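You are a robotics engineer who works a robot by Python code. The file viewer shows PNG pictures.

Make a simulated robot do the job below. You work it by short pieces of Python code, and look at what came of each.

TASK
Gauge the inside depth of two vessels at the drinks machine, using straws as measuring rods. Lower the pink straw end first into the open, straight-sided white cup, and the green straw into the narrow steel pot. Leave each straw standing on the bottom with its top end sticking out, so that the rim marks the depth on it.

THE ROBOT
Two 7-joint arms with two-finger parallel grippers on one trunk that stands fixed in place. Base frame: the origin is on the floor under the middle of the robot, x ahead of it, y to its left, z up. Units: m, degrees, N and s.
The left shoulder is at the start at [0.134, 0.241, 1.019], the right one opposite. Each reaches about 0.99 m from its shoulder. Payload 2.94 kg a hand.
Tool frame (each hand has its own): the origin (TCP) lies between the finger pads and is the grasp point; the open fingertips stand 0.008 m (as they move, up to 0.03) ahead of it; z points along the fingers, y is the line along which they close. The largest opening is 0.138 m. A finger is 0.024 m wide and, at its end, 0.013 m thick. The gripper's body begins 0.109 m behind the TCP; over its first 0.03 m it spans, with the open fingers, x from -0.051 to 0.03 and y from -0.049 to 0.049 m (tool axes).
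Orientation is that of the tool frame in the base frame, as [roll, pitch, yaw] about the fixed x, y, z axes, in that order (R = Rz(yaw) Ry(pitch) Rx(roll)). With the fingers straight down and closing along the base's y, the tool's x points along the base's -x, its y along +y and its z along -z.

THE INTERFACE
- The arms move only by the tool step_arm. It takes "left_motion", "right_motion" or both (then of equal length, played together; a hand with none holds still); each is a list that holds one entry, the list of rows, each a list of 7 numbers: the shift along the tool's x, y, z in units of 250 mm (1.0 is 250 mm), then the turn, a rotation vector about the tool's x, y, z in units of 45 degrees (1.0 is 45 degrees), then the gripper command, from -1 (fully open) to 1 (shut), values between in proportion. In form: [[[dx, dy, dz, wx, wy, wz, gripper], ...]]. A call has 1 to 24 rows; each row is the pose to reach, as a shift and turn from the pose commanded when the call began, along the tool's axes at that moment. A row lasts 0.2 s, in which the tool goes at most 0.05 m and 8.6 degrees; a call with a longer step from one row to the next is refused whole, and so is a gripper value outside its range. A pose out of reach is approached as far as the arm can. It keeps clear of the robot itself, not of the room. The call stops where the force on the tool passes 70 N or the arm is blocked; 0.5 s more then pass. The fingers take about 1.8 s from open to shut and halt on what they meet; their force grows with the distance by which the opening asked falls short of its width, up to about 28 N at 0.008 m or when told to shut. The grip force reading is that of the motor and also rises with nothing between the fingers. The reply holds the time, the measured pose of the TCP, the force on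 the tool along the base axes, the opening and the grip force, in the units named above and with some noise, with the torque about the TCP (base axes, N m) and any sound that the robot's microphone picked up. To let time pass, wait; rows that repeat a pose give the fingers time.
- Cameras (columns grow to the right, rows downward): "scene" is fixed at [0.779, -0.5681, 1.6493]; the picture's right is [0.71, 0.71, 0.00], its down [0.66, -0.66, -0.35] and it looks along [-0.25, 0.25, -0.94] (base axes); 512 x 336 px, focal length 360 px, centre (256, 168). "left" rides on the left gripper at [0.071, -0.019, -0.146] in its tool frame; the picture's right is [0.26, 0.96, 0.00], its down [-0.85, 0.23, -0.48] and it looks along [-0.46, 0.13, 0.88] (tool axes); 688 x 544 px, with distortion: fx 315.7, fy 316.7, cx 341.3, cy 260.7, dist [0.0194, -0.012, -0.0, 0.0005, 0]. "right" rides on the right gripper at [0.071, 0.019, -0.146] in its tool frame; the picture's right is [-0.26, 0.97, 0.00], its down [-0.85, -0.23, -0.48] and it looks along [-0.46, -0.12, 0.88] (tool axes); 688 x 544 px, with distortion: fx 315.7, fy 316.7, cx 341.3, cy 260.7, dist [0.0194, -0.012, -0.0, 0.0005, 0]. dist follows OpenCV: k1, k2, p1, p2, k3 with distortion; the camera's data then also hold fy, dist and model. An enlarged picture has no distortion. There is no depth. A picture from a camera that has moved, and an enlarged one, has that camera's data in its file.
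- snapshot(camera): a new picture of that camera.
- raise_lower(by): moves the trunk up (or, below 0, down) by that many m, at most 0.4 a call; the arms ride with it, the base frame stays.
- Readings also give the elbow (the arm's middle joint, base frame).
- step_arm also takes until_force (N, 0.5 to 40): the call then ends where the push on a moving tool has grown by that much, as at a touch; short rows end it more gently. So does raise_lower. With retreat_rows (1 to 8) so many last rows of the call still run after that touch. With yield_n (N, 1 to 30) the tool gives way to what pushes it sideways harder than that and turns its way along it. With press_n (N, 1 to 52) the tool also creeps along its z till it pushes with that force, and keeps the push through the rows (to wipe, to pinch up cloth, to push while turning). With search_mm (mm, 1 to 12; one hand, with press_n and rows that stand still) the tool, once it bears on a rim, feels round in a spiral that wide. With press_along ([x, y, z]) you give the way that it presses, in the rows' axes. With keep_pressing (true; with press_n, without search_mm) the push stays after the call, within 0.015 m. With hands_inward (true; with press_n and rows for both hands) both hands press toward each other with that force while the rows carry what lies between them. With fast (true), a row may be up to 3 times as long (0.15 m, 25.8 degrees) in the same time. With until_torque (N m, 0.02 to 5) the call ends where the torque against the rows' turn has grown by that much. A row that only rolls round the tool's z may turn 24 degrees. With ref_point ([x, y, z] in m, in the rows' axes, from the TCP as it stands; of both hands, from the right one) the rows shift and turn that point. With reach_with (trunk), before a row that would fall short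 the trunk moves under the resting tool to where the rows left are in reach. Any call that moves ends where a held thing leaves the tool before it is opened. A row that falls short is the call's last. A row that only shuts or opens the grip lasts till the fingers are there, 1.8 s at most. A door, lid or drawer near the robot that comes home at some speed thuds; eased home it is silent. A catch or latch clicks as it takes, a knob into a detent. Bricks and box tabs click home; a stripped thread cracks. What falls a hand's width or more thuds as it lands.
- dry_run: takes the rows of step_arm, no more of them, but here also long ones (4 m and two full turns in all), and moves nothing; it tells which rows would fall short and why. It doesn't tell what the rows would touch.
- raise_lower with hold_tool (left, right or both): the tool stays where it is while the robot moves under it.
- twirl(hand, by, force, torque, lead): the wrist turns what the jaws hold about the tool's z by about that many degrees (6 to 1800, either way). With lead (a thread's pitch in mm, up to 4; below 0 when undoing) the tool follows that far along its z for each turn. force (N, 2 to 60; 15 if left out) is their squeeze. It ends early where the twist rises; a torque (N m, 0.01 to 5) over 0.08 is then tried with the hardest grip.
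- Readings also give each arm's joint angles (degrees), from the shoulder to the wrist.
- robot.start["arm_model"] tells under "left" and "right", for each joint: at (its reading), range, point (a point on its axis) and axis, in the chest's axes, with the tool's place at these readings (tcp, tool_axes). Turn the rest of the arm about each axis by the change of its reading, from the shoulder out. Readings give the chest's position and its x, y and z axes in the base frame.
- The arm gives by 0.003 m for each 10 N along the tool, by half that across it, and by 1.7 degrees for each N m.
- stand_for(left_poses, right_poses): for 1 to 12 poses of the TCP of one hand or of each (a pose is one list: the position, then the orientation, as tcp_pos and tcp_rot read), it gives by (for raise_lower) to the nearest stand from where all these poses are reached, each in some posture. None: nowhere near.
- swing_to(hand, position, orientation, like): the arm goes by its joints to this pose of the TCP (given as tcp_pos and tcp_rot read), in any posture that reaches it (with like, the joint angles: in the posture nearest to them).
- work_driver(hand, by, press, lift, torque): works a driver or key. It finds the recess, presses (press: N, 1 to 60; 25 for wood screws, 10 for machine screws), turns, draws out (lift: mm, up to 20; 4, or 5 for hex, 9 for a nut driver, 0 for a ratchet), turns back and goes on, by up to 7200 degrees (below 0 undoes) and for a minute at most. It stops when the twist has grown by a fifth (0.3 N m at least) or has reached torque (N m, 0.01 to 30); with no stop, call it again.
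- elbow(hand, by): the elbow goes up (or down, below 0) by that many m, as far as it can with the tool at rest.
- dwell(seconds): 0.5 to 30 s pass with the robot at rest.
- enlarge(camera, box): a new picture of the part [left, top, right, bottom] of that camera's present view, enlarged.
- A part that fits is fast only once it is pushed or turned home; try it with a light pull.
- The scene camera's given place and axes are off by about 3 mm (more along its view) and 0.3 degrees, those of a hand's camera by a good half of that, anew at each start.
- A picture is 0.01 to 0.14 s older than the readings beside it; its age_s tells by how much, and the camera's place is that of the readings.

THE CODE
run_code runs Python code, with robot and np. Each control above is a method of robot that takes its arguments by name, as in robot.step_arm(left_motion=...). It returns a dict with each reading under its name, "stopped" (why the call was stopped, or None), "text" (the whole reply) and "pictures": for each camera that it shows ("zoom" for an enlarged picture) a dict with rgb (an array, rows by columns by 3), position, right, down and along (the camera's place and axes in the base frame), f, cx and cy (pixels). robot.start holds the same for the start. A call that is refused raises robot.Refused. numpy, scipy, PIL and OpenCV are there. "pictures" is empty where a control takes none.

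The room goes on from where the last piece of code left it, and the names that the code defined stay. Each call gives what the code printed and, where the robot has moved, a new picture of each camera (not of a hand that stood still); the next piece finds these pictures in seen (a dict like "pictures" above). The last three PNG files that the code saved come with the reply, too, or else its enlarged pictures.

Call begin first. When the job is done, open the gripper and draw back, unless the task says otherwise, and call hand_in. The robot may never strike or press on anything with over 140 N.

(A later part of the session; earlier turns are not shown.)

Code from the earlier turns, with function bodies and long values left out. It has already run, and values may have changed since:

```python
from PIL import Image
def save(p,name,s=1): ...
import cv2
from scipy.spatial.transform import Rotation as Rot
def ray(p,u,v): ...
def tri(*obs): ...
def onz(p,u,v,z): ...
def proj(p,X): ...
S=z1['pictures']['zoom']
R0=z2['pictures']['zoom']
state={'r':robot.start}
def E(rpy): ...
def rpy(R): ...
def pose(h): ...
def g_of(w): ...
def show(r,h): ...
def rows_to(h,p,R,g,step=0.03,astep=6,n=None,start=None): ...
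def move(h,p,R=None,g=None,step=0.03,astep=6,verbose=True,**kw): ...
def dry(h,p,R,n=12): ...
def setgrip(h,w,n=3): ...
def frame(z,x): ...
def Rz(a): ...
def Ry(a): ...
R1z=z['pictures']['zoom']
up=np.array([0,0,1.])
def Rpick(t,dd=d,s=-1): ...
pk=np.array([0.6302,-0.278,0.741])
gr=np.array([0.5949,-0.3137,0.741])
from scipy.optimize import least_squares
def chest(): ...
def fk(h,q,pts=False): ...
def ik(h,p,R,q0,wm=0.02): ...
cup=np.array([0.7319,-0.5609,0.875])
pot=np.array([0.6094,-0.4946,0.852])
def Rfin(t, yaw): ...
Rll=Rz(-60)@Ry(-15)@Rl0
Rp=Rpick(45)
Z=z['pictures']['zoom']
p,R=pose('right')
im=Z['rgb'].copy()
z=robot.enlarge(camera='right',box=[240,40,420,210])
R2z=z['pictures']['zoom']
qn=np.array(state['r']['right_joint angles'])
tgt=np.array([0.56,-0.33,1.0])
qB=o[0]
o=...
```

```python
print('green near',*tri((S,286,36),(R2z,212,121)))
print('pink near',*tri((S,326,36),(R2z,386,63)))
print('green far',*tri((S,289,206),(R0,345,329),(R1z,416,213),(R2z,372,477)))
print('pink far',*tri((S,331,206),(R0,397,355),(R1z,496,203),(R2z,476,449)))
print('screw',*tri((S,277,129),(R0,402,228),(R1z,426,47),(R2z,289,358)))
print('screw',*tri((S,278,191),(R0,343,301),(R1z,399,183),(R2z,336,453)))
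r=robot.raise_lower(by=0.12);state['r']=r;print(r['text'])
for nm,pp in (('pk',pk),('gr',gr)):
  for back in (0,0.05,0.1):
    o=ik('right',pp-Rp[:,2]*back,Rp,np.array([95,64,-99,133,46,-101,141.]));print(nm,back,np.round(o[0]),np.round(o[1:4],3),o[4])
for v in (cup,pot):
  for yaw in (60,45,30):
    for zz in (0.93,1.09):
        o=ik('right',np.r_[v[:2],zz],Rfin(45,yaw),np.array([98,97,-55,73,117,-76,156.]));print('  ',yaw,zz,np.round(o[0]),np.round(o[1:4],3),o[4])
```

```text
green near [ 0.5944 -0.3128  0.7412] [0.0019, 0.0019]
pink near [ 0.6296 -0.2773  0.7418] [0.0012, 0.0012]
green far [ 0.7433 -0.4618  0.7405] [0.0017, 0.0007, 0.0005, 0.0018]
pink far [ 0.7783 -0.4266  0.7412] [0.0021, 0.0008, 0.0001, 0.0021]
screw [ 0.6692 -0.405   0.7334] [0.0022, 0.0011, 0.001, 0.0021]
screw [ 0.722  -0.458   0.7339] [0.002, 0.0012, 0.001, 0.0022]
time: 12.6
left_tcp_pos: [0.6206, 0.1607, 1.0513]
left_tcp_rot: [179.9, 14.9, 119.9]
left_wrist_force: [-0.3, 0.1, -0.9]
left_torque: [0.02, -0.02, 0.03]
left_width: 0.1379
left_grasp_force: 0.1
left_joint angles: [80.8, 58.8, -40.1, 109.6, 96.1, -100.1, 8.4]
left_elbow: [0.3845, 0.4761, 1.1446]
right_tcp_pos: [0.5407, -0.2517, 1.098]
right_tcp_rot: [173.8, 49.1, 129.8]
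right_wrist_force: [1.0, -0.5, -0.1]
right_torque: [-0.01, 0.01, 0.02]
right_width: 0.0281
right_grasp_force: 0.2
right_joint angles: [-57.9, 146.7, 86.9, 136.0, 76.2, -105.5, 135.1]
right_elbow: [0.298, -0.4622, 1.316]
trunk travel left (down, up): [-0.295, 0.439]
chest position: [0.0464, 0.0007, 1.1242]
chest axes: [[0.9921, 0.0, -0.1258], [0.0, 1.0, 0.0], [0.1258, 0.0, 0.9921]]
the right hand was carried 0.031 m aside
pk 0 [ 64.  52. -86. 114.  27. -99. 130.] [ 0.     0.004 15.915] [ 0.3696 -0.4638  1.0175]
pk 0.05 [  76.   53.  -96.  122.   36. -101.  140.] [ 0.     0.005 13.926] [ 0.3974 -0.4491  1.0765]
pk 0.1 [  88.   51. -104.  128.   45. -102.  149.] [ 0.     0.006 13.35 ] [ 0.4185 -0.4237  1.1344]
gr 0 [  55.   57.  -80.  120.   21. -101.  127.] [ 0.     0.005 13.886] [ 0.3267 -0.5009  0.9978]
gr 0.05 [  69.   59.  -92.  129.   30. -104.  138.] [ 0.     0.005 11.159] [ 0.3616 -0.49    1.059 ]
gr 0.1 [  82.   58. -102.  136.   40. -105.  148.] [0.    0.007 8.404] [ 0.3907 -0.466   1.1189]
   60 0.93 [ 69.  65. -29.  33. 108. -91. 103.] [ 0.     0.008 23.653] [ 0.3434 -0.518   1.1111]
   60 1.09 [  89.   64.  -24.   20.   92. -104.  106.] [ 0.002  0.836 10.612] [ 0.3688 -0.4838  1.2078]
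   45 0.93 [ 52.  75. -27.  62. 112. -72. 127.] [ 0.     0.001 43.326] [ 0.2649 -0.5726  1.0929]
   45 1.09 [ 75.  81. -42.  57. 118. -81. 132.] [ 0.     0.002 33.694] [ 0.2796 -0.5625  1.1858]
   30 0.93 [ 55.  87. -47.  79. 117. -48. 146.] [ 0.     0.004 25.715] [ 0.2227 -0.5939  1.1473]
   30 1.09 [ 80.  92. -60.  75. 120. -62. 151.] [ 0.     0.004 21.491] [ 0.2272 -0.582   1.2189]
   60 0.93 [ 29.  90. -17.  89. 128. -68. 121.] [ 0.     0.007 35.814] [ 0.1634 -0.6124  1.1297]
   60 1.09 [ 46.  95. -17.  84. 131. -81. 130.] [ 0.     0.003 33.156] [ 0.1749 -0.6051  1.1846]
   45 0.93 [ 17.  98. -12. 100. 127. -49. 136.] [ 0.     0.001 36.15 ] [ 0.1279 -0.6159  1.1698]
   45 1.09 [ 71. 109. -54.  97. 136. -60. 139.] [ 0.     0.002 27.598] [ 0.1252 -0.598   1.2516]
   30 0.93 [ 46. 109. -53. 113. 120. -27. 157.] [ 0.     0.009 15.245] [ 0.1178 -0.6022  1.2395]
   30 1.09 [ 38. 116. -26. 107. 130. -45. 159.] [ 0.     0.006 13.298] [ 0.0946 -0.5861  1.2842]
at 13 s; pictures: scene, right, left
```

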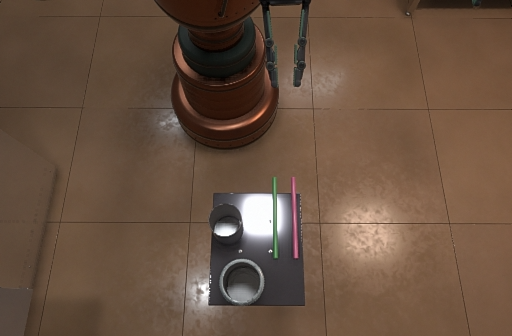

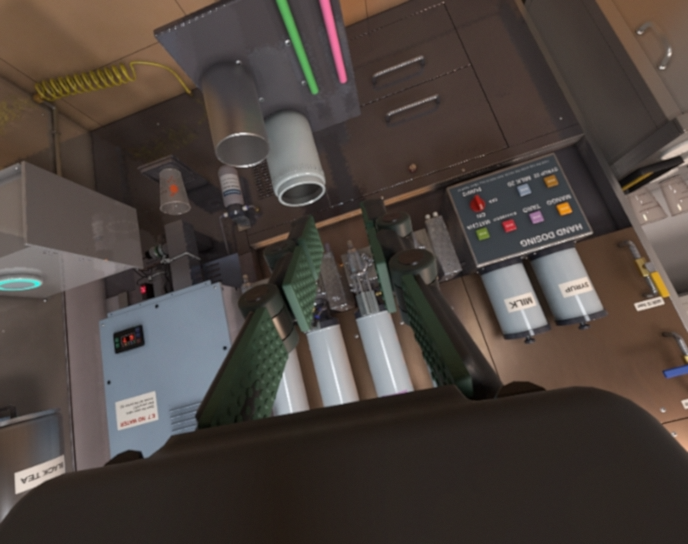

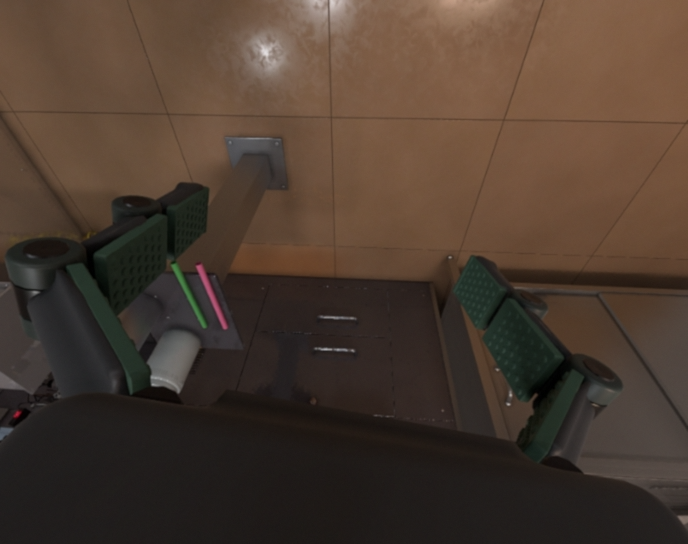

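```python
qn=np.array(state['r']['right_joint angles'])
tgt=np.array([0.63,-0.30,1.03])
o=ik('right',tgt,Rp,np.array([95,64,-99,133,46,-101,141.]));print(o)
qB=o[0]
for s in np.linspace(0,1,9):
    p_,R_,P_=fk('right',qn+(qB-qn)*s,True);print(round(s,2),p_,R_[:,2],P_[3])
r=robot.swing_to(hand='right',position=[*map(float,tgt)],orientation=[*map(float,rpy(Rp))],like=[*map(float,qB)]);state['r']=r;show(r,'right')
```

```text
(array([ 115.1546,   70.2002, -102.8279,  129.1997,   66.5832,  -94.3791,  127.3602]), np.float64(1.415632183691879e-05), np.float64(0.004672993423665962), np.float64(14.800328885991263), array([ 0.3388, -0.477 ,  1.2971]))
0.0 [ 0.5398 -0.2504  1.0968] [ 0.5622 -0.5098 -0.6512] [ 0.2967 -0.4605  1.3156]
0.12 [ 0.5375 -0.3705  1.157 ] [ 0.5028 -0.68   -0.5336] [ 0.2199 -0.4949  1.355 ]
0.25 [ 0.5101 -0.4777  1.1817] [ 0.4013 -0.7461 -0.5313] [ 0.1506 -0.5351  1.3476]
0.38 [ 0.4886 -0.5465  1.1549] [ 0.3311 -0.7101 -0.6214] [ 0.1123 -0.5731  1.3042]
0.5 [ 0.498  -0.5583  1.0953] [ 0.3161 -0.5999 -0.735 ] [ 0.118  -0.5991  1.2473]
0.62 [ 0.5359 -0.5119  1.0373] [ 0.335  -0.471  -0.8161] [ 0.1649 -0.6042  1.2033]
0.75 [ 0.5797 -0.4291  1.0049] [ 0.3658 -0.3895 -0.8453] [ 0.2351 -0.5838  1.1935]
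0.88 [ 0.6108 -0.3468  1.0024] [ 0.4144 -0.4008 -0.8171] [ 0.3018 -0.5393  1.2268]
1.0 [ 0.63 -0.3   1.03] [ 0.494  -0.5059 -0.7072] [ 0.3388 -0.477   1.2971]
right pos [ 0.6293 -0.2996  1.0301] rot [-179.9, 45.1, 134.4] F [0.2, -0.1, 0.6] w 0.0281 gf 0.1 q [112.3, 70.3, -99.1, 129.0, 66.1, -96.5, 126.6] elb [0.3423, -0.4827, 1.2847] stopped None
at 20 s; pictures: scene, right
```

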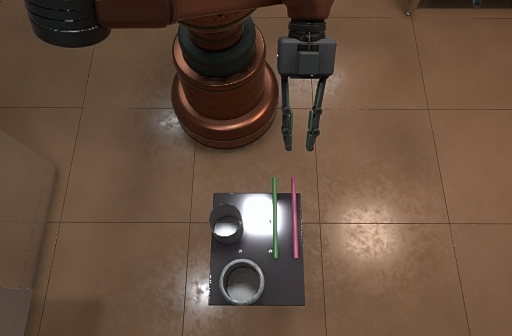

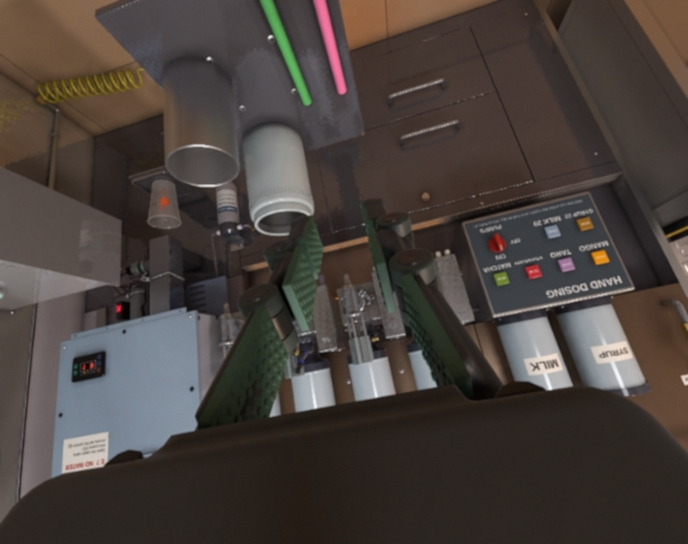

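```python
R3=seen['right']
pn=np.array([0.6296,-0.2773,0.7412]);pf=np.array([0.7783,-0.4266,0.7412])
dp=(pf-pn)/np.linalg.norm(pf-pn);print(dp,np.linalg.norm(pf-pn))
Rp=Rpick(45,dp)
C=pn+0.018*dp;T=C-0.015*Rp[:,2];pre=T-0.05*Rp[:,2];print(T,pre)
dry('right',pre,Rp)
r=move('right',pre,Rp)
z=robot.enlarge(camera='right',box=[230,120,450,300]); R4z=z['pictures']['zoom']
im=R4z['rgb'].copy()
for X in (pn,C,pf):
    u,v=proj(R4z,X)[0];cv2.circle(im,(int(round(u)),int(round(v))),2,(255,255,0),-1);print(u,v)
Image.fromarray(im).save('a.png')
```

```text
[ 0.7057 -0.7085  0.    ] 0.2107182479046368
[ 0.6348 -0.2825  0.7518] [ 0.6099 -0.2575  0.7872]
every row is in reach
right pos [ 0.6102 -0.2571  0.7861] rot [-179.7, 45.2, 134.8] F [-0.3, 0.4, -0.2] w 0.0281 gf 0.0 q [90.0, 52.3, -110.9, 122.5, 42.7, -92.6, 147.4] elb [0.4128, -0.4255, 1.1478] stopped None
333.4958464958877 236.80576954531637
349.5952071403335 271.66257336102103
436.3209915703459 459.43298986405034
at 22 s; pictures: scene, right, a.png
```

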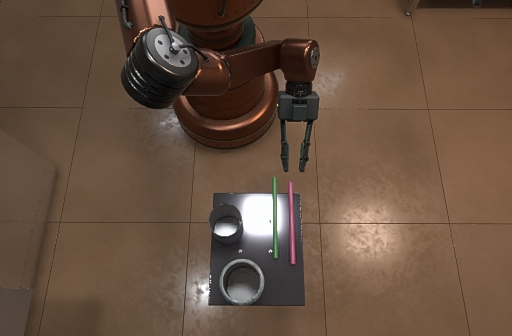

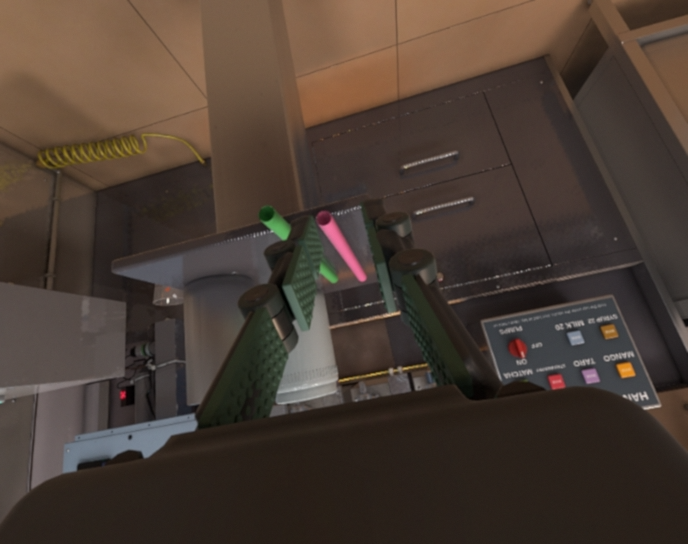

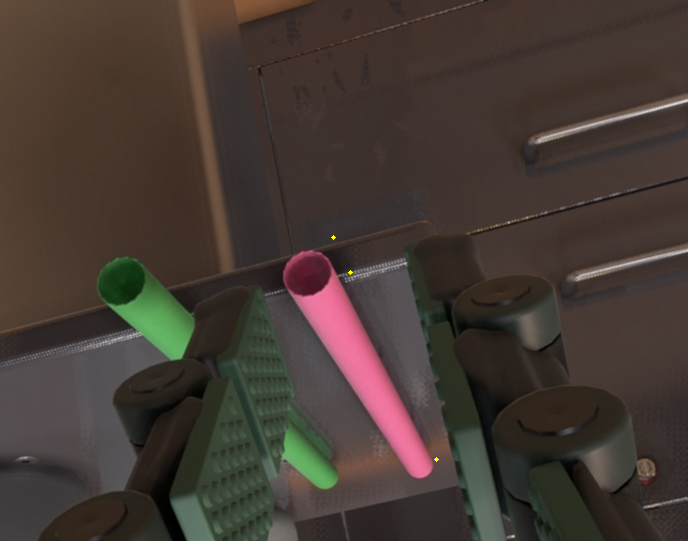

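```python
print(r['text'])
r=robot.dwell(seconds=1.5);state['r']=r
z=robot.enlarge(camera='scene',box=[230,130,350,280]); S2=z['pictures']['zoom'];save(S2,'a.png',2)
z=robot.enlarge(camera='right',box=[230,160,450,340]); R4z=z['pictures']['zoom'];save(R4z,'b.png')
print({a:b for a,b in S2.items() if a!='rgb'})
```

```text
time: 22.1
left_tcp_pos: [0.6194, 0.1604, 1.0504]
left_tcp_rot: [179.8, 14.9, 119.9]
left_wrist_force: [0.9, 0.3, 0.2]
left_torque: [0.01, 0.0, -0.04]
left_width: 0.1379
left_grasp_force: 0.1
left_joint angles: [80.5, 58.7, -40.2, 109.6, 95.8, -100.0, 8.3]
left_elbow: [0.3833, 0.4719, 1.1483]
right_tcp_pos: [0.6102, -0.2571, 0.7861]
right_tcp_rot: [-179.7, 45.2, 134.8]
right_wrist_force: [-0.3, 0.4, -0.2]
right_torque: [0.03, 0.02, -0.02]
right_width: 0.0281
right_grasp_force: 0.0
right_joint angles: [90.0, 52.3, -110.9, 122.5, 42.7, -92.6, 147.4]
right_elbow: [0.4128, -0.4255, 1.1478]
right joints allow a turn about the tool's z of: [120.0, -340.0]
trunk travel left (down, up): [-0.295, 0.439]
chest position: [0.0452, 0.0003, 1.1273]
chest axes: [[0.9923, 0.0, -0.1237], [0.0, 1.0, 0.0001], [0.1237, -0.0001, 0.9923]]
{'position': array([ 0.779 , -0.5681,  1.6493]), 'right': array([0.7058, 0.7084, 0.    ]), 'down': array([ 0.6641, -0.6616, -0.3482]), 'along': array([-0.2467,  0.2458, -0.9374]), 'f': 807.3, 'cx': 179.8, 'cy': 85.1, 'age_s': 0.09}
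at 24 s; pictures: scene, a.png, b.png
```

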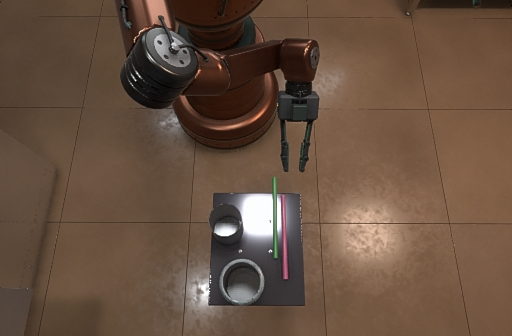

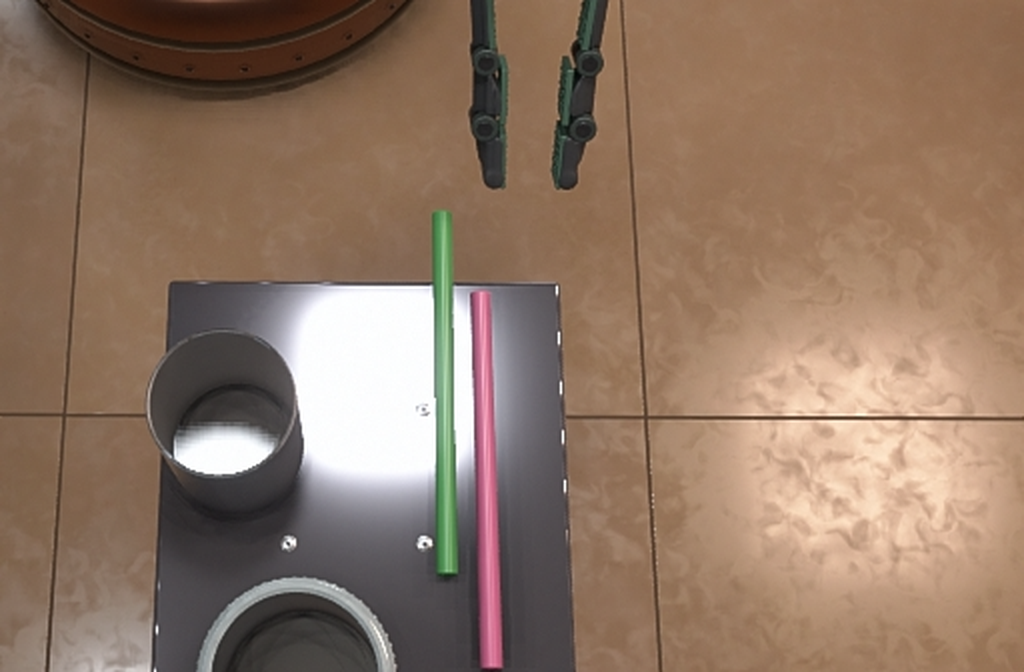

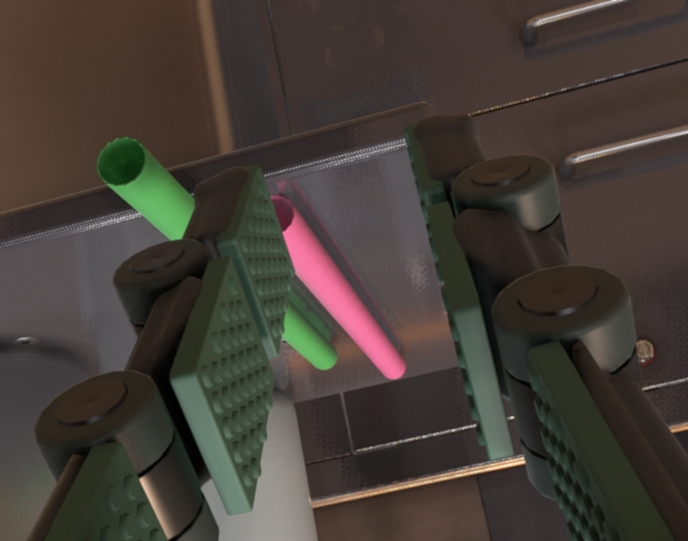

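```python
def straw_px(P,col):
    im=P['rgb'].astype(int);r_,g_,b_=im[...,0],im[...,1],im[...,2]
    m=((r_-g_>45)&(b_-g_>8)) if col=='pink' else ((g_-r_>30)&(g_-b_>30))
    n,lab,st,_=cv2.connectedComponentsWithStats(m.astype(np.uint8))
    k=1+np.argmax(st[1:,4]);ys,xs=np.nonzero(lab==k)
    Pp=np.stack([xs,ys],1).astype(float);c=Pp.mean(0);_,_,Vt=np.linalg.svd(Pp-c,full_matrices=False);a=Vt[0]
    if a[1]<0:a=-a
    t=(Pp-c)@a
    return c+a*t.min(),c+a*t.max(),len(xs)/(t.max()-t.min())
for i in range(3):
    z=robot.enlarge(camera='scene',box=[200,165,340,305]); S2=z['pictures']['zoom']
    for col in ('pink','green'):
        a,b,w=straw_px(S2,col);print(i,col,onz(S2,*a,0.7412),onz(S2,*b,0.7412),w)
    if i<2: r=robot.dwell(seconds=2);state['r']=r
save(S2,'a.png',2)
```

```text
0 pink [ 0.6431 -0.3331  0.7412] [ 0.792  -0.4811  0.7412] 10.630131644765383
0 green [ 0.5926 -0.3137  0.7412] [ 0.7409 -0.4626  0.7412] 8.864261414614022
1 pink [ 0.6431 -0.3331  0.7412] [ 0.792  -0.4811  0.7412] 10.63508905453492
1 green [ 0.5926 -0.3137  0.7412] [ 0.7403 -0.462   0.7412] 8.870573421400293
2 pink [ 0.6431 -0.3331  0.7412] [ 0.792  -0.4811  0.7412] 10.640050894102412
2 green [ 0.5926 -0.3137  0.7412] [ 0.7409 -0.4626  0.7412] 8.873204533656548
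at 28 s; pictures: scene, a.png
```

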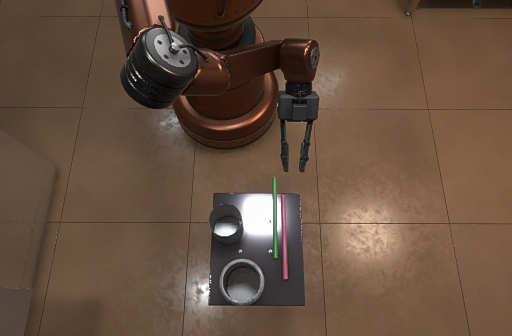

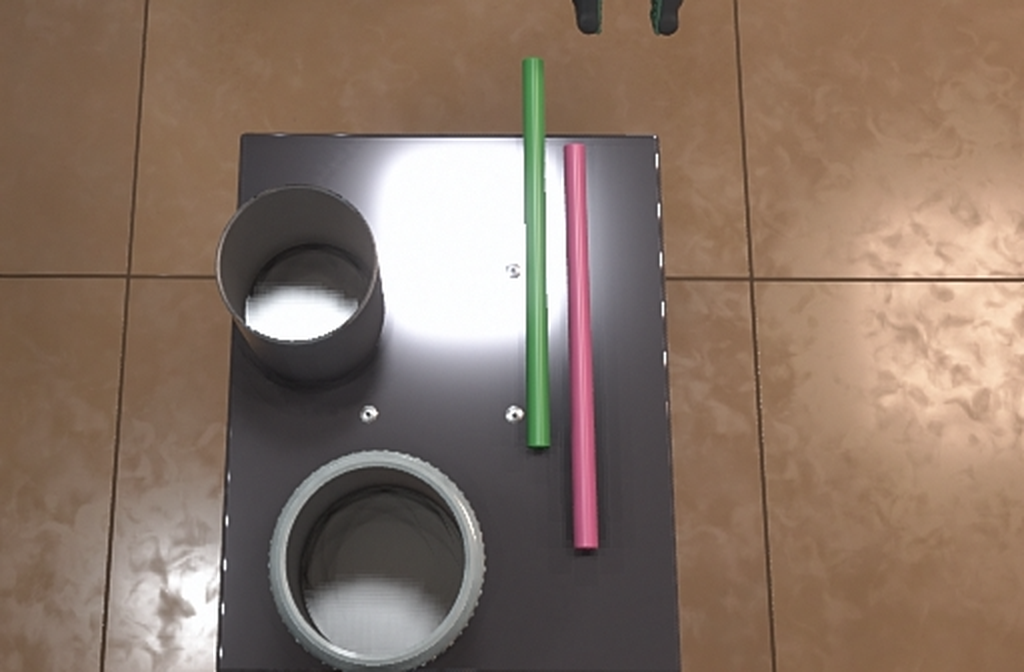

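```python
r=move('right',[0.61,-0.28,0.93],Rp)
z=robot.enlarge(camera='right',box=[220,50,420,220]); R5z=z['pictures']['zoom'];save(R5z,'a.png')
pn=np.array([0.6431,-0.3331,0.7412])+[0.002,0.001,0];pf=np.array([0.792,-0.4811,0.7412])+[0.002,0.001,0]
dp=(pf-pn)/np.linalg.norm(pf-pn)
Tp=pf-0.018*dp+[0,0,0.025]
def Rhor(yaw,s):
    h=np.array([np.cos(np.radians(yaw)),np.sin(np.radians(yaw)),0]);return frame(h,s*up)
keep=state['r']
for nm,st in (('high',keep),('start',robot.start)):
    state['r']=st
    for s,q7 in ((-1,70),(1,-100)):
        Rv=frame(-up,s*dp)
        for dz in (0,0.1,0.2):
            o=ik('right',Tp+[0,0,dz],Rv,np.array([90,60,-70,60,100,-90.,q7]));print(nm,'pick',s,dz,np.round(o[0]),np.round(o[1:4],3),o[4])
        for yaw in (-45,-20,0,20,45):
            for zz in (0.935,1.1):
                h=Rhor(yaw,s)[:,2]
                o=ik('right',np.r_[cup[:2],zz]-0.025*h,Rhor(yaw,s),np.array([60,80,-45,100,60,-45.,q7-50]));print('    ',s,yaw,zz,np.round(o[0]),np.round(o[1:4],3),o[4])
state['r']=keep
```

```text
right pos [ 0.6114 -0.2809  0.9311] rot [179.7, 44.7, 135.1] F [1.1, -1.2, -0.3] w 0.0281 gf 0.0 q [104.2, 65.5, -104.5, 132.7, 55.9, -94.8, 137.3] elb [0.3749, -0.4682, 1.2381] stopped None
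high pick -1 0 [ 81.  39. -70.  23.  89. -81.  44.] [ 0.     0.067 21.304] [ 0.4403 -0.3661  1.0757]
high pick -1 0.1 [ 88.  49. -77.  37.  96. -87.  51.] [ 0.     0.005 28.074] [ 0.4275 -0.4079  1.1384]
high pick -1 0.2 [ 97.  48. -80.  31.  98. -95.  48.] [ 0.     0.013 20.228] [ 0.4329 -0.387   1.1898]
     -1 -45 0.935 [ 26.  47. -24.  95. -39. -73.  88.] [ 0.     0.001 42.334] [ 0.2166 -0.4987  0.8763]
     -1 -45 1.1 [ 36.  51. -17. 106. -25. -81.  68.] [ 0.     0.004 34.067] [ 0.2661 -0.5108  0.9276]
     -1 -20 0.935 [ 11.  55. -12.  99. -38. -38.  93.] [ 0.     0.001 44.805] [ 0.1295 -0.5485  0.8989]
     -1 -20 1.1 [ 19.  61.  -3. 113.  -8. -50.  66.] [ 0.     0.    31.365] [ 0.1677 -0.5687  0.9458]
     -1 0 0.935 [ 6. 50.  2. 98. -0. -8. 50.] [ 0.     0.    46.278] [ 0.1033 -0.5326  0.8736]
     -1 0 1.1 [  7.  72.   4. 107.   7. -19.  65.] [ 0.     0.    37.434] [ 0.1121 -0.6038  1.0031]
     -1 20 0.935 [ 16.  84. -35.  90.  59.  29.  22.] [ 0.     0.    53.842] [ 0.1365 -0.6148  1.0667]
     -1 20 1.1 [  7.  96. -14.  96.  53.  20.  39.] [ 0.     0.002 47.734] [ 0.114  -0.62    1.1468]
     -1 45 0.935 [ 43.  72. -61.  41.  20.  74.  62.] [ 0.     0.003 38.766] [ 0.246  -0.5708  1.0255]
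     -1 45 1.1 [ 41.  58.  31.  62. 111. -82. -57.] [ 0.     0.003 33.438] [ 0.2646 -0.5481  0.9913]
high pick 1 0 [  81.   40.  -70.   24.   89.  -81. -136.] [ 0.     0.084 21.566] [ 0.4401 -0.3669  1.076 ]
high pick 1 0.1 [  88.   49.  -76.   37.   95.  -87. -129.] [ 0.     0.008 27.731] [ 0.4274 -0.4081  1.1368]
high pick 1 0.2 [  97.   48.  -78.   31.   97.  -95. -132.] [ 0.     0.019 19.854] [ 0.433  -0.3874  1.1882]
     1 -45 0.935 [ 30.  56. -35.  96. -33. -78. -84.] [ 0.     0.003 36.703] [ 0.2267 -0.5314  0.9228]
     1 -45 1.1 [ 42.  67. -34. 108. -15. -86. -95.] [ 0.     0.001 28.841] [ 0.2564 -0.5618  1.0145]
     1 -20 0.935 [ 20.  76. -38. 100. -39. -49. -60.] [ 0.     0.001 44.479] [ 0.1562 -0.6009  1.0187]
     1 -20 1.1 [ 26.  92. -32. 112. -16. -50. -70.] [ 0.     0.001 32.461] [ 0.1508 -0.6157  1.1289]
     1 0 0.935 [  7.  52.   5.  87. -62.   4. -67.] [ 0.     0.    56.514] [ 0.1058 -0.5427  0.8864]
     1 0 1.1 [  4.  88.  -4.  97. -45. -11. -47.] [ 0.     0.    47.444] [ 0.1062 -0.6215  1.0975]
     1 20 0.935 [   9.   70.  -15.   83.   18.   24. -129.] [ 0.     0.015 42.984] [ 0.1206 -0.5952  0.9819]
     1 20 1.1 [   8.   84.   -5.   89.   10.   19. -107.] [ 0.     0.003 55.245] [ 0.1159 -0.6185  1.073 ]
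     1 45 0.935 [  41.   69.  -52.   39.   13.   74. -115.] [ 0.     0.008 36.553] [ 0.2458 -0.5665  1.012 ]
     1 45 1.1 [ 42.  80. -38.  50.   2.  68. -98.] [ 0.     0.004 47.163] [ 0.222  -0.5928  1.0806]
start pick -1 0 [ 96.  65. -82.  62. 100. -84.  62.] [ 0.     0.002 30.822] [ 0.4237 -0.4783  1.0526]
start pick -1 0.1 [107.  66. -87.  59. 105. -91.  60.] [ 0.     0.003 23.584] [ 0.4228 -0.4653  1.1063]
start pick -1 0.2 [ 117.   62.  -92.   46.  108. -100.   54.] [ 0.     0.006 14.756] [ 0.4317 -0.4293  1.1519]
     -1 -45 0.935 [ 32.  52. -13. 112. -30. -81.  72.] [ 0.     0.005 32.274] [ 0.26   -0.5207  0.7831]
     -1 -45 1.1 [ 51.  75. -22. 117.  -4. -93.  74.] [ 0.     0.001 22.154] [ 0.2981 -0.5755  0.9462]
     -1 -20 0.935 [ 12.  60.   3. 117. -15. -47.  72.] [ 0.     0.001 26.946] [ 0.1565 -0.5686  0.8068]
     -1 -20 1.1 [ 66. 116. -62. 121.  -3. -47. 116.] [ 0.     0.001 23.143] [ 0.142  -0.5951  1.1429]
     -1 0 0.935 [  1.  67.  11. 110.  -4. -15.  72.] [ 0.     0.    34.314] [ 0.1078 -0.5965  0.8567]
     -1 0 1.1 [ -2.  85.  27. 114.  27. -24.  60.] [ 0.     0.    29.795] [ 0.1236 -0.6233  0.9726]
     -1 20 0.935 [ 28. 112. -48. 106.  84.  39.  17.] [ 0.     0.001 35.11 ] [ 0.1634 -0.6017  1.1184]
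     -1 20 1.1 [ 56. 121. -61. 105.  68.  28.  42.] [ 0.     0.003 25.821] [ 0.1218 -0.5854  1.1655]
     -1 45 0.935 [ 32.  88. -36.  63.  16.  65.  70.] [ 0.     0.001 50.294] [ 0.2133 -0.6111  0.9771]
     -1 45 1.1 [ 46.  67.  35.  70. 114. -81. -43.] [ 0.     0.003 33.671] [ 0.2894 -0.5729  0.9147]
start pick 1 0 [  95.   65.  -81.   62.  100.  -85. -118.] [ 0.     0.003 30.314] [ 0.4235 -0.4789  1.05  ]
start pick 1 0.1 [ 106.   66.  -86.   59.  104.  -92. -120.] [ 0.     0.005 23.014] [ 0.423  -0.4662  1.1033]
start pick 1 0.2 [ 116.   62.  -90.   46.  107. -101. -125.] [ 0.     0.008 14.191] [ 0.4322 -0.4304  1.1491]
     1 -45 0.935 [  32.   57.  -17.  112.  -27.  -83. -103.] [ 0.     0.003 31.627] [ 0.2586 -0.5394  0.8078]
     1 -45 1.1 [ 77.  94. -62. 120.   8. -90. -83.] [ 0.     0.003 23.749] [ 0.2631 -0.5898  1.0759]
     1 -20 0.935 [  9.  91. -15. 115. -24. -52. -66.] [ 0.     0.001 28.829] [ 0.1584 -0.6215  0.9915]
     1 -20 1.1 [ 55. 117. -52. 120.  -4. -46. -62.] [ 0.     0.001 23.669] [ 0.1418 -0.5912  1.152 ]
     1 0 0.935 [ -4.  78.  10. 101. -48. -10. -54.] [ 0.     0.    42.543] [ 0.1059 -0.6171  0.9248]
     1 0 1.1 [-18.  92.  33. 109.   6. -16. -92.] [ 0.     0.002 34.506] [ 0.1089 -0.6234  1.0293]
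     1 20 0.935 [  29.  112.  -49.  106.   84.   39. -163.] [0.    0.012 8.714] [ 0.1633 -0.6018  1.1183]
     1 20 1.1 [  85.  119.  -86.  104.   58.   24. -133.] [ 0.     0.007 27.756] [ 0.1159 -0.5972  1.1372]
     1 45 0.935 [ 28.  76. -11.  57. -10.  67. -97.] [ 0.     0.002 48.155] [ 0.22   -0.5994  0.9133]
     1 45 1.1 [ -41.  125.   14.   62.   56.   75. -114.] [ 0.     0.011 21.758] [ 0.2378 -0.5637  1.1518]
at 29 s; pictures: scene, right, a.png
```

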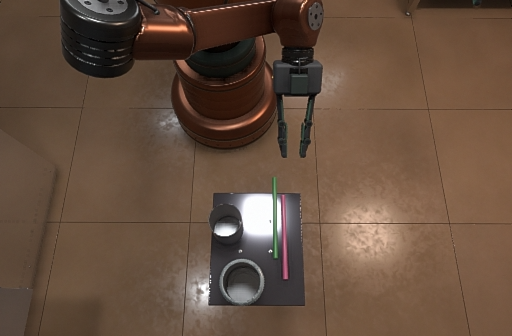

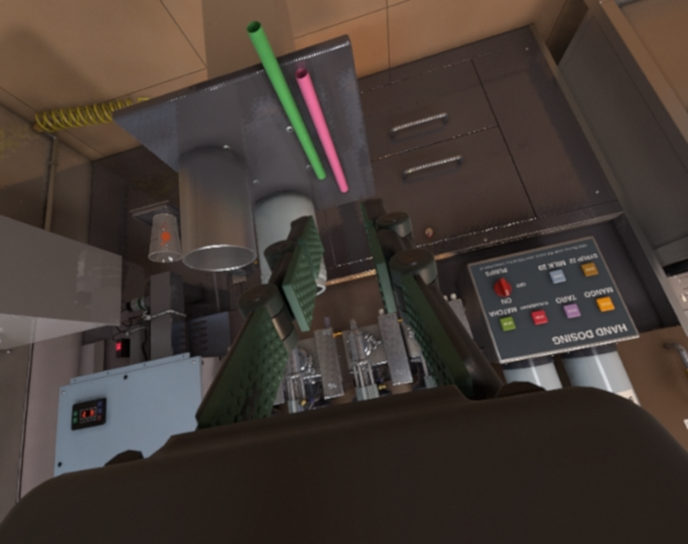

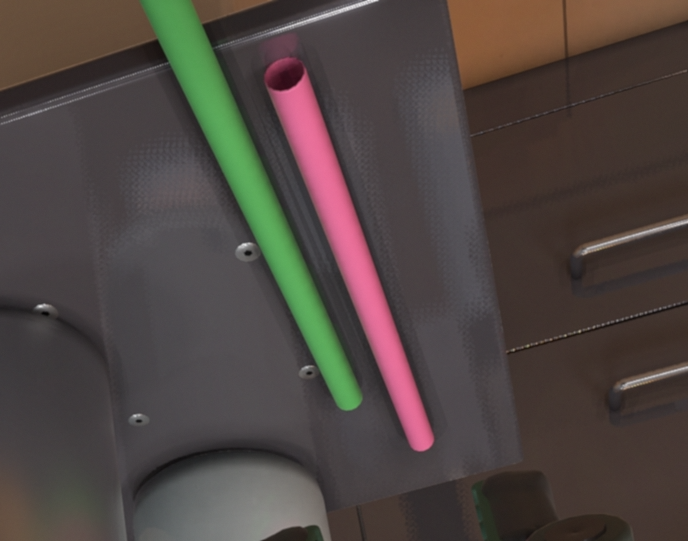

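```python
print('pink near',*tri((S2,*straw_px(S2,'pink')[0]),(R5z,286,75)))
print('pink far',*tri((S2,*straw_px(S2,'pink')[1]),(R5z,421,441)))
Rv0=frame(-up,-dp)
r=move('right',[0.68,-0.36,1.0],Rv0)
r=robot.raise_lower(by=-0.07,hold_tool='both');state['r']=r;show(r,'right');print(r['chest position'])
Rv=frame(-up,dp)
Rmid=Rv0@Rz(-90)
r=move('right',[0.70,-0.38,0.99],Rmid,astep=8)
r=move('right',[0.72,-0.40,0.97],Rv,astep=8)
```

```text
pink near [ 0.6451 -0.3317  0.7413] [0.0024, 0.0024]
pink far [ 0.794  -0.4794  0.7395] [0.0025, 0.0025]
right pos [ 0.6784 -0.3613  0.9987] rot [-179.9, -0.3, 135.1] F [0.0, 0.4, 0.4] w 0.0281 gf 0.0 q [105.4, 70.5, -89.3, 86.9, 108.6, -87.7, 81.5] elb [0.3466, -0.4912, 1.2626] stopped None
right pos [ 0.6801 -0.3604  1.0002] rot [-180.0, 0.1, 135.1] F [0.2, 0.1, -0.2] w 0.0281 gf 0.0 q [114.2, 74.5, -86.6, 88.5, 111.0, -95.2, 82.8] elb [0.3507, -0.496, 1.2118] stopped None
[0.068, 0.0004, 1.0564]
right pos [ 0.699  -0.3794  0.9907] rot [179.8, -0.2, -135.1] F [0.2, -0.3, 0.1] w 0.0281 gf 0.0 q [106.9, 72.3, -78.8, 82.7, 106.5, -98.0, -10.4] elb [0.3658, -0.4955, 1.193] stopped None
right pos [ 0.721  -0.4003  0.9686] rot [179.9, -0.3, -44.8] F [-0.3, -0.6, 0.2] w 0.0281 gf 0.2 q [100.0, 69.5, -72.3, 77.1, 100.9, -99.0, -104.6] elb [0.3758, -0.4906, 1.1669] stopped None
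at 39 s; pictures: scene, right
```

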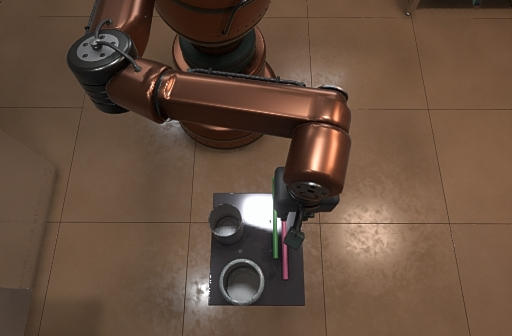

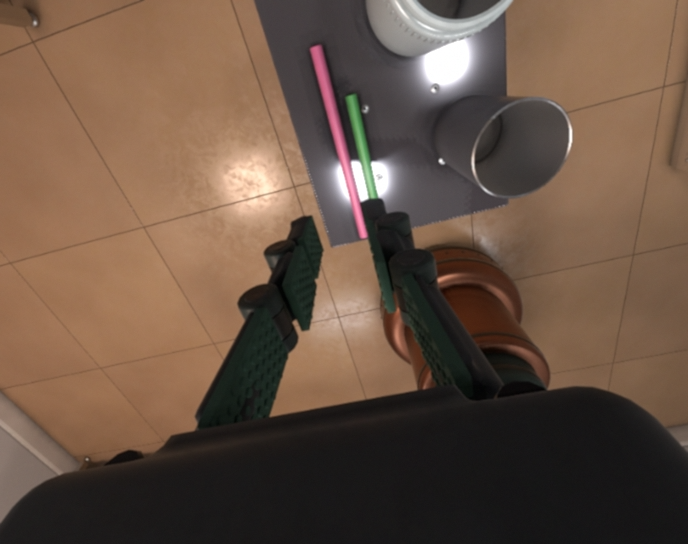

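```python
z=robot.enlarge(camera='right',box=[280,20,480,250]); R6z=z['pictures']['zoom']
n=np.cross(up,dp);print(n)
a=np.radians(3);Rv=frame(-up*np.cos(a)-n*np.sin(a),dp)
pn=np.array([0.6451,-0.3317,0.7405]);pf=np.array([0.794,-0.4794,0.7405])
C=pf-0.018*dp
T=C-0.0255*Rv[:,2];print(T)
r=move('right',T-0.16*Rv[:,2],Rv)
z=robot.enlarge(camera='right',box=[250,60,450,330]); R7z=z['pictures']['zoom'];save(R7z,'a.png')
for P in (R6z,R7z):
    for col in ('pink','green'):
        a_,b_,w=straw_px(P,col);print(col,a_,b_,onz(P,*a_,0.7405),onz(P,*b_,0.7405),w)
```

```text
[ 0.705   0.7092 -0.    ]
[ 0.7822 -0.4658  0.766 ]
right pos [ 0.788  -0.461   0.9257] rot [177.6, 0.4, -44.7] F [-0.1, 0.4, 0.3] w 0.0281 gf 0.1 q [99.5, 52.8, -74.6, 39.5, 93.7, -99.2, -127.1] elb [0.4461, -0.4057, 1.1361] stopped None
pink [190.1666  59.957 ] [306.9423 512.5309] [ 0.8009 -0.4839  0.7405] [ 0.65   -0.3342  0.7405] 23.774234564689
green [274.0481 174.6638] [329.022  419.1195] [ 0.7491 -0.4651  0.7405] [ 0.6679 -0.3841  0.7405] 22.617269859000118
pink [313.3156 170.2604] [403.3091 504.724 ] [ 0.8013 -0.4829  0.7405] [ 0.6494 -0.3335  0.7405] 20.77900261319922
green [431.2595 464.5828] [445.4746 541.5741] [ 0.6512 -0.3679  0.7405] [ 0.6074 -0.3214  0.7405] 10.71621933194101
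at 41 s; pictures: scene, right, a.png
```

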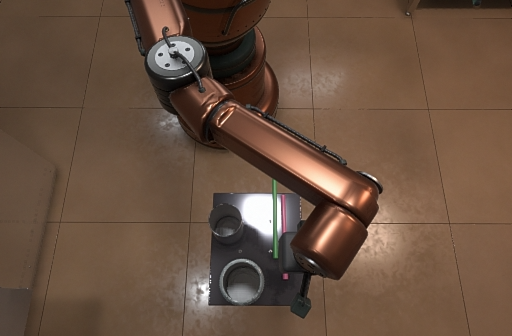

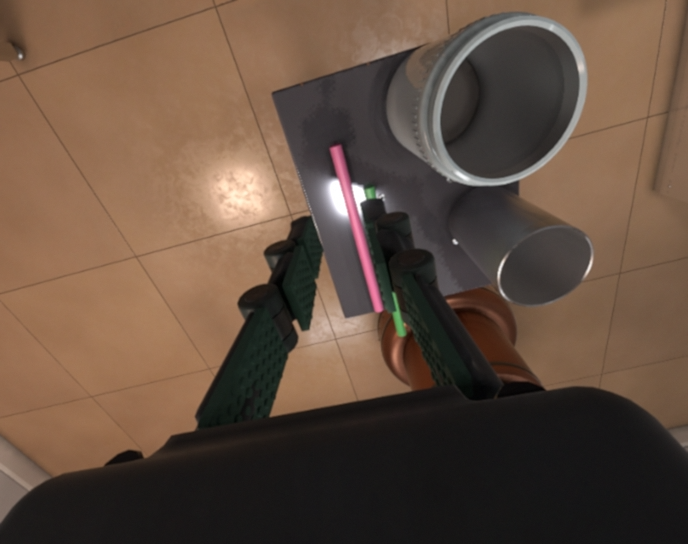

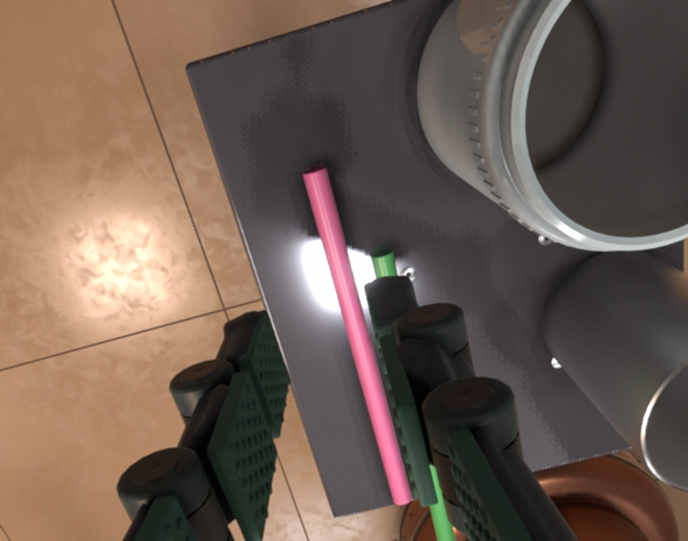

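```python
save(R6z,'a.png')
z=robot.enlarge(camera='right',box=[420,0,620,200]); R7c=z['pictures']['zoom'];save(R7c,'b.png')
z=robot.enlarge(camera='right',box=[470,200,620,320]); R7p=z['pictures']['zoom'];save(R7p,'c.png')
```

```text
at 41 s; pictures: a.png, b.png, c.png
```

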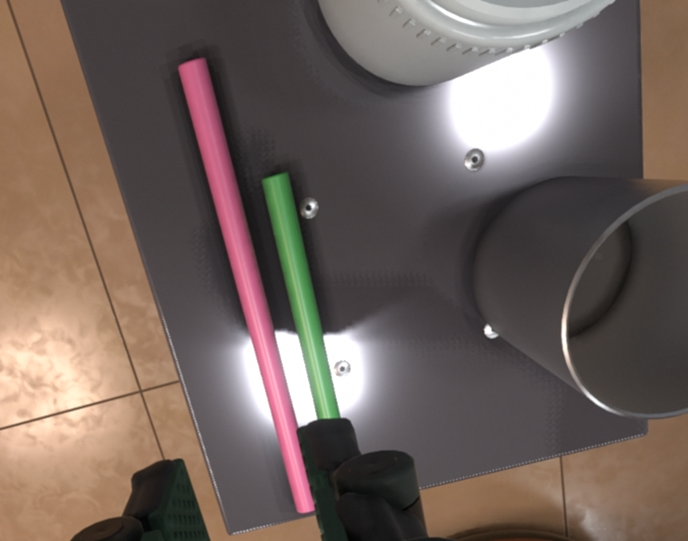

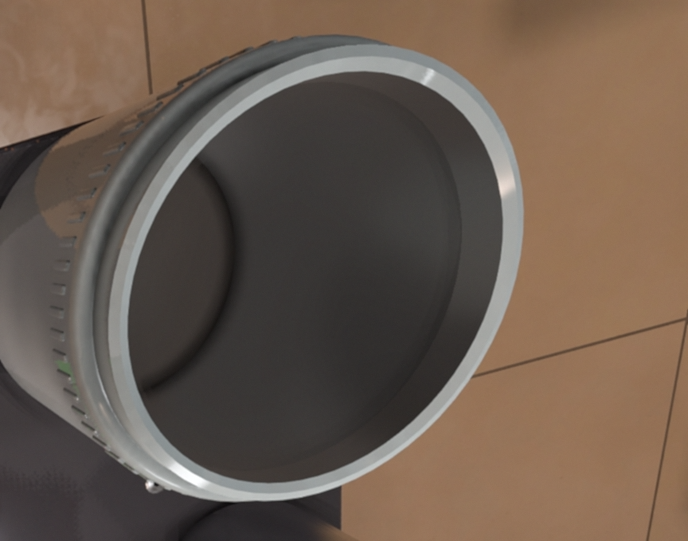

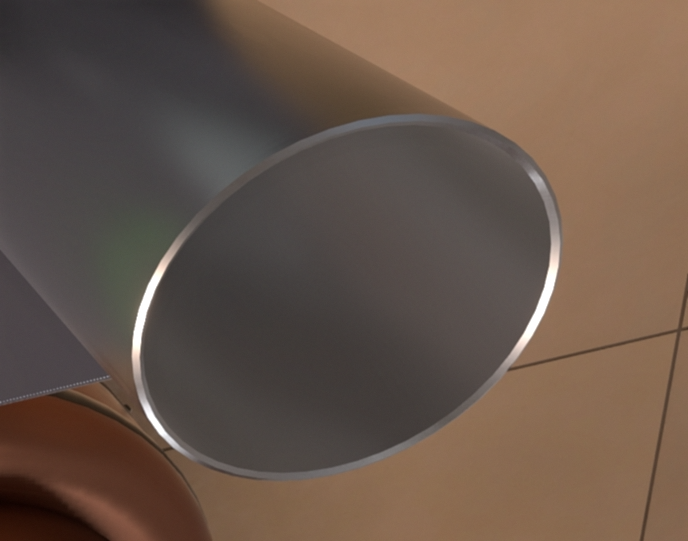

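```python
views={'S':(S,'s'),'S2':(S2,'s'),'R0':(R0,'r'),'R1':(R1z,'r'),'R2':(R2z,'r'),'R4':(R4z,'r'),'R5':(R5z,'r'),'R6':(R6z,'r'),'R7':(R7z,'r'),'R7c':(R7c,'r'),'R7p':(R7p,'r')}
obs=[('S','c1',158,69),('S','c2',341,70),('S','c3',350,305),('S','gf',289,206),('S','gn',286,36),('S','A',277,129),('S','B',278,191),('S','C',214,191),
('S2','pn',287,72),('S2','pf',292.5,274),('S2','A',256.5,135),('S2','B',257,206.5),('S2','C',184,206.5),('S2','gn',266.5,29),('S2','gf',269.5,223),
('R0','A',402,228),('R0','B',343,301),('R0','D',318,181),('R0','c2',556,198),
('R1','A',426,47),('R1','B',399,183),('R1','D',286,63),
('R2','A',289,358),('R2','B',336,453),('R2','D',110,409),('R2','C',182,496),('R2','gn',212,121),('R2','c2',466,143),
('R4','gn',121,161),
('R5','A',247,251),('R5','B',309,372),('R5','D',45,311),('R5','C',139,420),('R5','pn',286,75),
('R6','A',342,368),('R6','B',309,208),('R6','C',474,159),('R6','D',491,331),('R6','pf',192,63),('R6','gf',275,178),('R6','c2',229,534),('R6','c1',648,435),('R6','pn',305,511),
('R7','B',408,273),('R7','C',544,239),('R7','D',556,363),('R7','c2',334,517),('R7','c1',631,447),('R7','pf',315.5,172),('R7','gf',384,255),('R7','pn',402,501)]
rimobs=[('R7c','cup',u,v) for u,v in [(128,320),(140,255),(190,163),(260,100),(360,71),(450,98),(503,220),(480,325),(410,422),(340,466),(270,482),(190,463),(140,395)]]
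rimobs+=[('R7p','pot',u,v) for u,v in [(137,350),(160,272),(240,183),(320,137),(420,119),(500,140),(556,235),(540,310),(480,397),(380,457),(280,475),(190,456),(148,410)]]
rimobs+=[('R1','pot',u,v) for u,v in [(191,250),(290,162),(352,218),(255,306)]]+[('R1','cup',u,v) for u,v in [(270,470),(352,415),(404,448),(320,501)]]
rimobs+=[('R0','pot',u,v) for u,v in [(206,281),(277,229),(342,285),(270,339)]]
rimobs+=[('S','pot',u,v) for u,v in [(149,126),(183,92),(218,126),(183,160)]]+[('S','cup',u,v) for u,v in [(182,256),(218,220),(254,256),(218,293)]]
names=sorted({o[1] for o in obs})
def corr(P,c):
    M=np.stack([P['right'],P['down'],P['along']],1)
    M2=M@Rot.from_rotvec(c[3:]).as_matrix()
    Q=dict(P);Q['position']=np.array(P['position'])+M@c[:3];Q['right'],Q['down'],Q['along']=M2.T
    return Q
X0=[tri(*[(views[o[0]][0],o[2],o[3]) for o in obs if o[1]==nm])[0] if sum(o[1]==nm for o in obs)>1 else np.array([0.866,-0.491,0.735]) for nm in names]
x0=np.r_[np.zeros(12),np.ravel(X0),cup,0.036,pot,0.037]
def res(x):
    cc={'s':x[:6],'r':x[6:12]};X=x[12:-8].reshape(-1,3);out=[]
    V={k:corr(P,cc[t]) for k,(P,t) in views.items()}
    for vn,nm,u,v in obs:
        o,dd=ray(V[vn],u,v);e=X[names.index(nm)]-o;out+=list((e-dd*(e@dd))/0.0008)
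    for vn,nm,u,v in rimobs:
        c=x[-8:-4] if nm=='cup' else x[-4:]
        out.append((np.linalg.norm(onz(V[vn],u,v,c[2])[:2]-c[:2])-c[3])/0.001)
    out+=list(x[:3]/0.004)+list(x[3:6]/np.radians(0.3))+list(x[6:9]/0.002)+list(x[9:12]/np.radians(0.18))
    out.append((X[names.index('c3')][2]-X[names.index('c2')][2])/0.001)
    return np.array(out)
sol=least_squares(res,x0,loss='soft_l1');x=sol.x
cS,cR=x[:6],x[6:12];print(cS[:3],np.degrees(cS[3:]),cR[:3],np.degrees(cR[3:]),np.sqrt(np.mean(sol.fun**2)))
LM=dict(zip(names,x[12:-8].reshape(-1,3)))
for k,v in LM.items():print(k,v)
print('cup',x[-8:-4],'pot',x[-4:]);print(np.linalg.norm(LM['pf']-LM['pn']),np.linalg.norm(LM['gf']-LM['gn']))
CUP=x[-8:-4].copy();POT=x[-4:].copy()
```

```text
[ 0.0007  0.0007 -0.0021] [-0.173   0.144  -0.2375] [ 0.0012  0.0033 -0.0012] [-0.1082 -0.0003 -0.1049] 2.59717468408906
A [ 0.6726 -0.4057  0.7352]
B [ 0.726  -0.459   0.7355]
C [ 0.6727 -0.5126  0.7356]
D [ 0.6192 -0.4578  0.7355]
c1 [ 0.5063 -0.455   0.7087]
c2 [ 0.6766 -0.2959  0.7346]
c3 [ 0.8718 -0.4909  0.7346]
gf [ 0.7466 -0.4625  0.7443]
gn [ 0.5978 -0.3141  0.7412]
pf [ 0.7978 -0.4812  0.7427]
pn [ 0.6486 -0.3328  0.7423]
cup [ 0.7362 -0.5613  0.8799  0.038 ] pot [ 0.6139 -0.4959  0.8555  0.0368]
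0.21035474092660247 0.2102375782627318
at 41 s; pictures: none, as the robot has not moved
```

```python
rr=sol.fun
for i,o in enumerate(obs):
    e=np.linalg.norm(rr[3*i:3*i+3])*0.8
    if e>1.2: print(o,round(e,1))
print(np.round(rr[3*len(obs):3*len(obs)+len(rimobs)],1))
print(sol.status,sol.nfev)
```

```text
('R6', 'c1', 648, 435) 8.3
('R7', 'B', 408, 273) 1.2
('R7', 'C', 544, 239) 1.7
('R7', 'c1', 631, 447) 28.0
[ 0.2  0.2  0.2  0.5  0.4  0.9  0.6  0.3  0.3  0.   0.2  0.9  0.2  0.   0.  -0.2  0.2  0.3  0.4  0.1 -0.   0.8  0.1 -0.5  0.4  0.3  0.2  0.  -0.3
 -0.8  0.4 -0.5  0.5 -2.5  0.3 -0.8  0.2 -0.2 -0.6 -0.2  0.4 -0.2 -3.1 -4.7 -2.8 -3.5]
2 15
at 41 s; pictures: none, as the robot has not moved
```

```python
obs=[o for o in obs if not (o[0]=='R7' and o[1] in('c1','C'))]
rimobs=[o for o in rimobs if not(o[0]=='S' and o[1]=='cup')]
sol=least_squares(res,x,loss='soft_l1');x=sol.x
cS,cR=x[:6],x[6:12];print(cS[:3],np.degrees(cS[3:]),cR[:3],np.degrees(cR[3:]),np.sqrt(np.mean(sol.fun**2)))
LM=dict(zip(names,x[12:-8].reshape(-1,3)))
for k,v in LM.items():print(k,v)
print('cup',x[-8:-4],'pot',x[-4:]);print(np.linalg.norm(LM['pf']-LM['pn']),np.linalg.norm(LM['gf']-LM['gn']))
CUP=x[-8:-4].copy();POT=x[-4:].copy()
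# check on the fingers (picture Z, taken at the survey pose)
Zc=corr(Z,cR);p_=np.array([0.5002,-0.4865,1.0602]);R_=E([179.8,24.8,145.1])
for nm,(u,v) in (('L tip',(213,119)),('R tip',(381,72)),('L tip far',(256,240))):
    o,dd=ray(Zc,u,v);o=R_.T@(o-p_);dd=R_.T@dd;xx=-0.012 if 'far' in nm else 0.012
    print(nm,o+dd*(xx-o[0])/dd[0])
```

```text
[ 0.0006  0.0012 -0.0014] [-0.1565  0.1598 -0.1871] [ 0.0011  0.0033 -0.0013] [-0.0915 -0.0034 -0.0811] 0.45426683060145007
A [ 0.6726 -0.4057  0.7349]
B [ 0.726  -0.459   0.7353]
C [ 0.6725 -0.5128  0.7356]
D [ 0.6191 -0.4578  0.7353]
c1 [ 0.5142 -0.458   0.7358]
c2 [ 0.6767 -0.2959  0.7344]
c3 [ 0.8716 -0.4911  0.7344]
gf [ 0.7465 -0.4626  0.7438]
gn [ 0.5978 -0.3141  0.741 ]
pf [ 0.7978 -0.4813  0.7426]
pn [ 0.6487 -0.3328  0.7421]
cup [ 0.7362 -0.5615  0.8796  0.0383] pot [ 0.6139 -0.4959  0.8554  0.0368]
0.21040014545674543 0.2101532083701241
L tip [ 0.012  -0.0131  0.0207]
R tip [0.012  0.0155 0.0227]
L tip far [-0.012  -0.0129  0.0223]
at 41 s; pictures: none, as the robot has not moved
```

```python
pn=LM['pn'].copy();pf=LM['pf'].copy();pn[2]=pf[2]=0.7412
dp=(pf-pn)/np.linalg.norm(pf-pn);n=np.cross(up,dp)
a=np.radians(3);Rv=frame(-up*np.cos(a)-n*np.sin(a),dp)
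C=pf-0.018*dp
T=C-0.0255*Rv[:,2];print(T)
r=move('right',T-0.08*Rv[:,2],Rv,g=g_of(0.026))
r=move('right',T-0.022*Rv[:,2],Rv,step=0.01,until_force=4)
def zoom(cam,box,name=None,s=1):
    P=robot.enlarge(camera=cam,box=box)['pictures']['zoom']
    if name: save(P,name,s)
    return corr(P,{'right':cR,'scene':cS,'left':np.zeros(6)}[cam])
P=zoom('right',[250,140,450,340],'a.png')
a_,b_,w=straw_px(P,'pink');A_=onz(P,*a_,0.7415);B_=onz(P,*b_,0.7415)
p,R=pose('right');print(A_,B_,R.T@(A_-p),R.T@(B_-p))
```

```text
[ 0.786  -0.4676  0.7667]
right pos [ 0.7877 -0.4633  0.8485] rot [176.7, -0.3, -45.0] F [-0.1, 0.3, 0.6] w 0.026 gf 0.1 q [94.6, 54.4, -78.0, 45.6, 95.4, -92.2, -123.8] elb [0.4384, -0.4268, 1.1017] stopped None
right pos [ 0.7871 -0.4677  0.7886] rot [176.7, -0.3, -45.0] F [-0.5, -0.7, -0.5] w 0.026 gf 0.1 q [89.5, 52.8, -77.2, 45.0, 93.8, -87.6, -124.1] elb [0.4381, -0.4265, 1.0679] stopped None
[ 0.7973 -0.4809  0.7415] [ 0.7058 -0.392   0.7415] [ 0.0163 -0.0006  0.0472] [-0.1113  0.0013  0.0467]
at 46 s; pictures: scene, right, a.png
```

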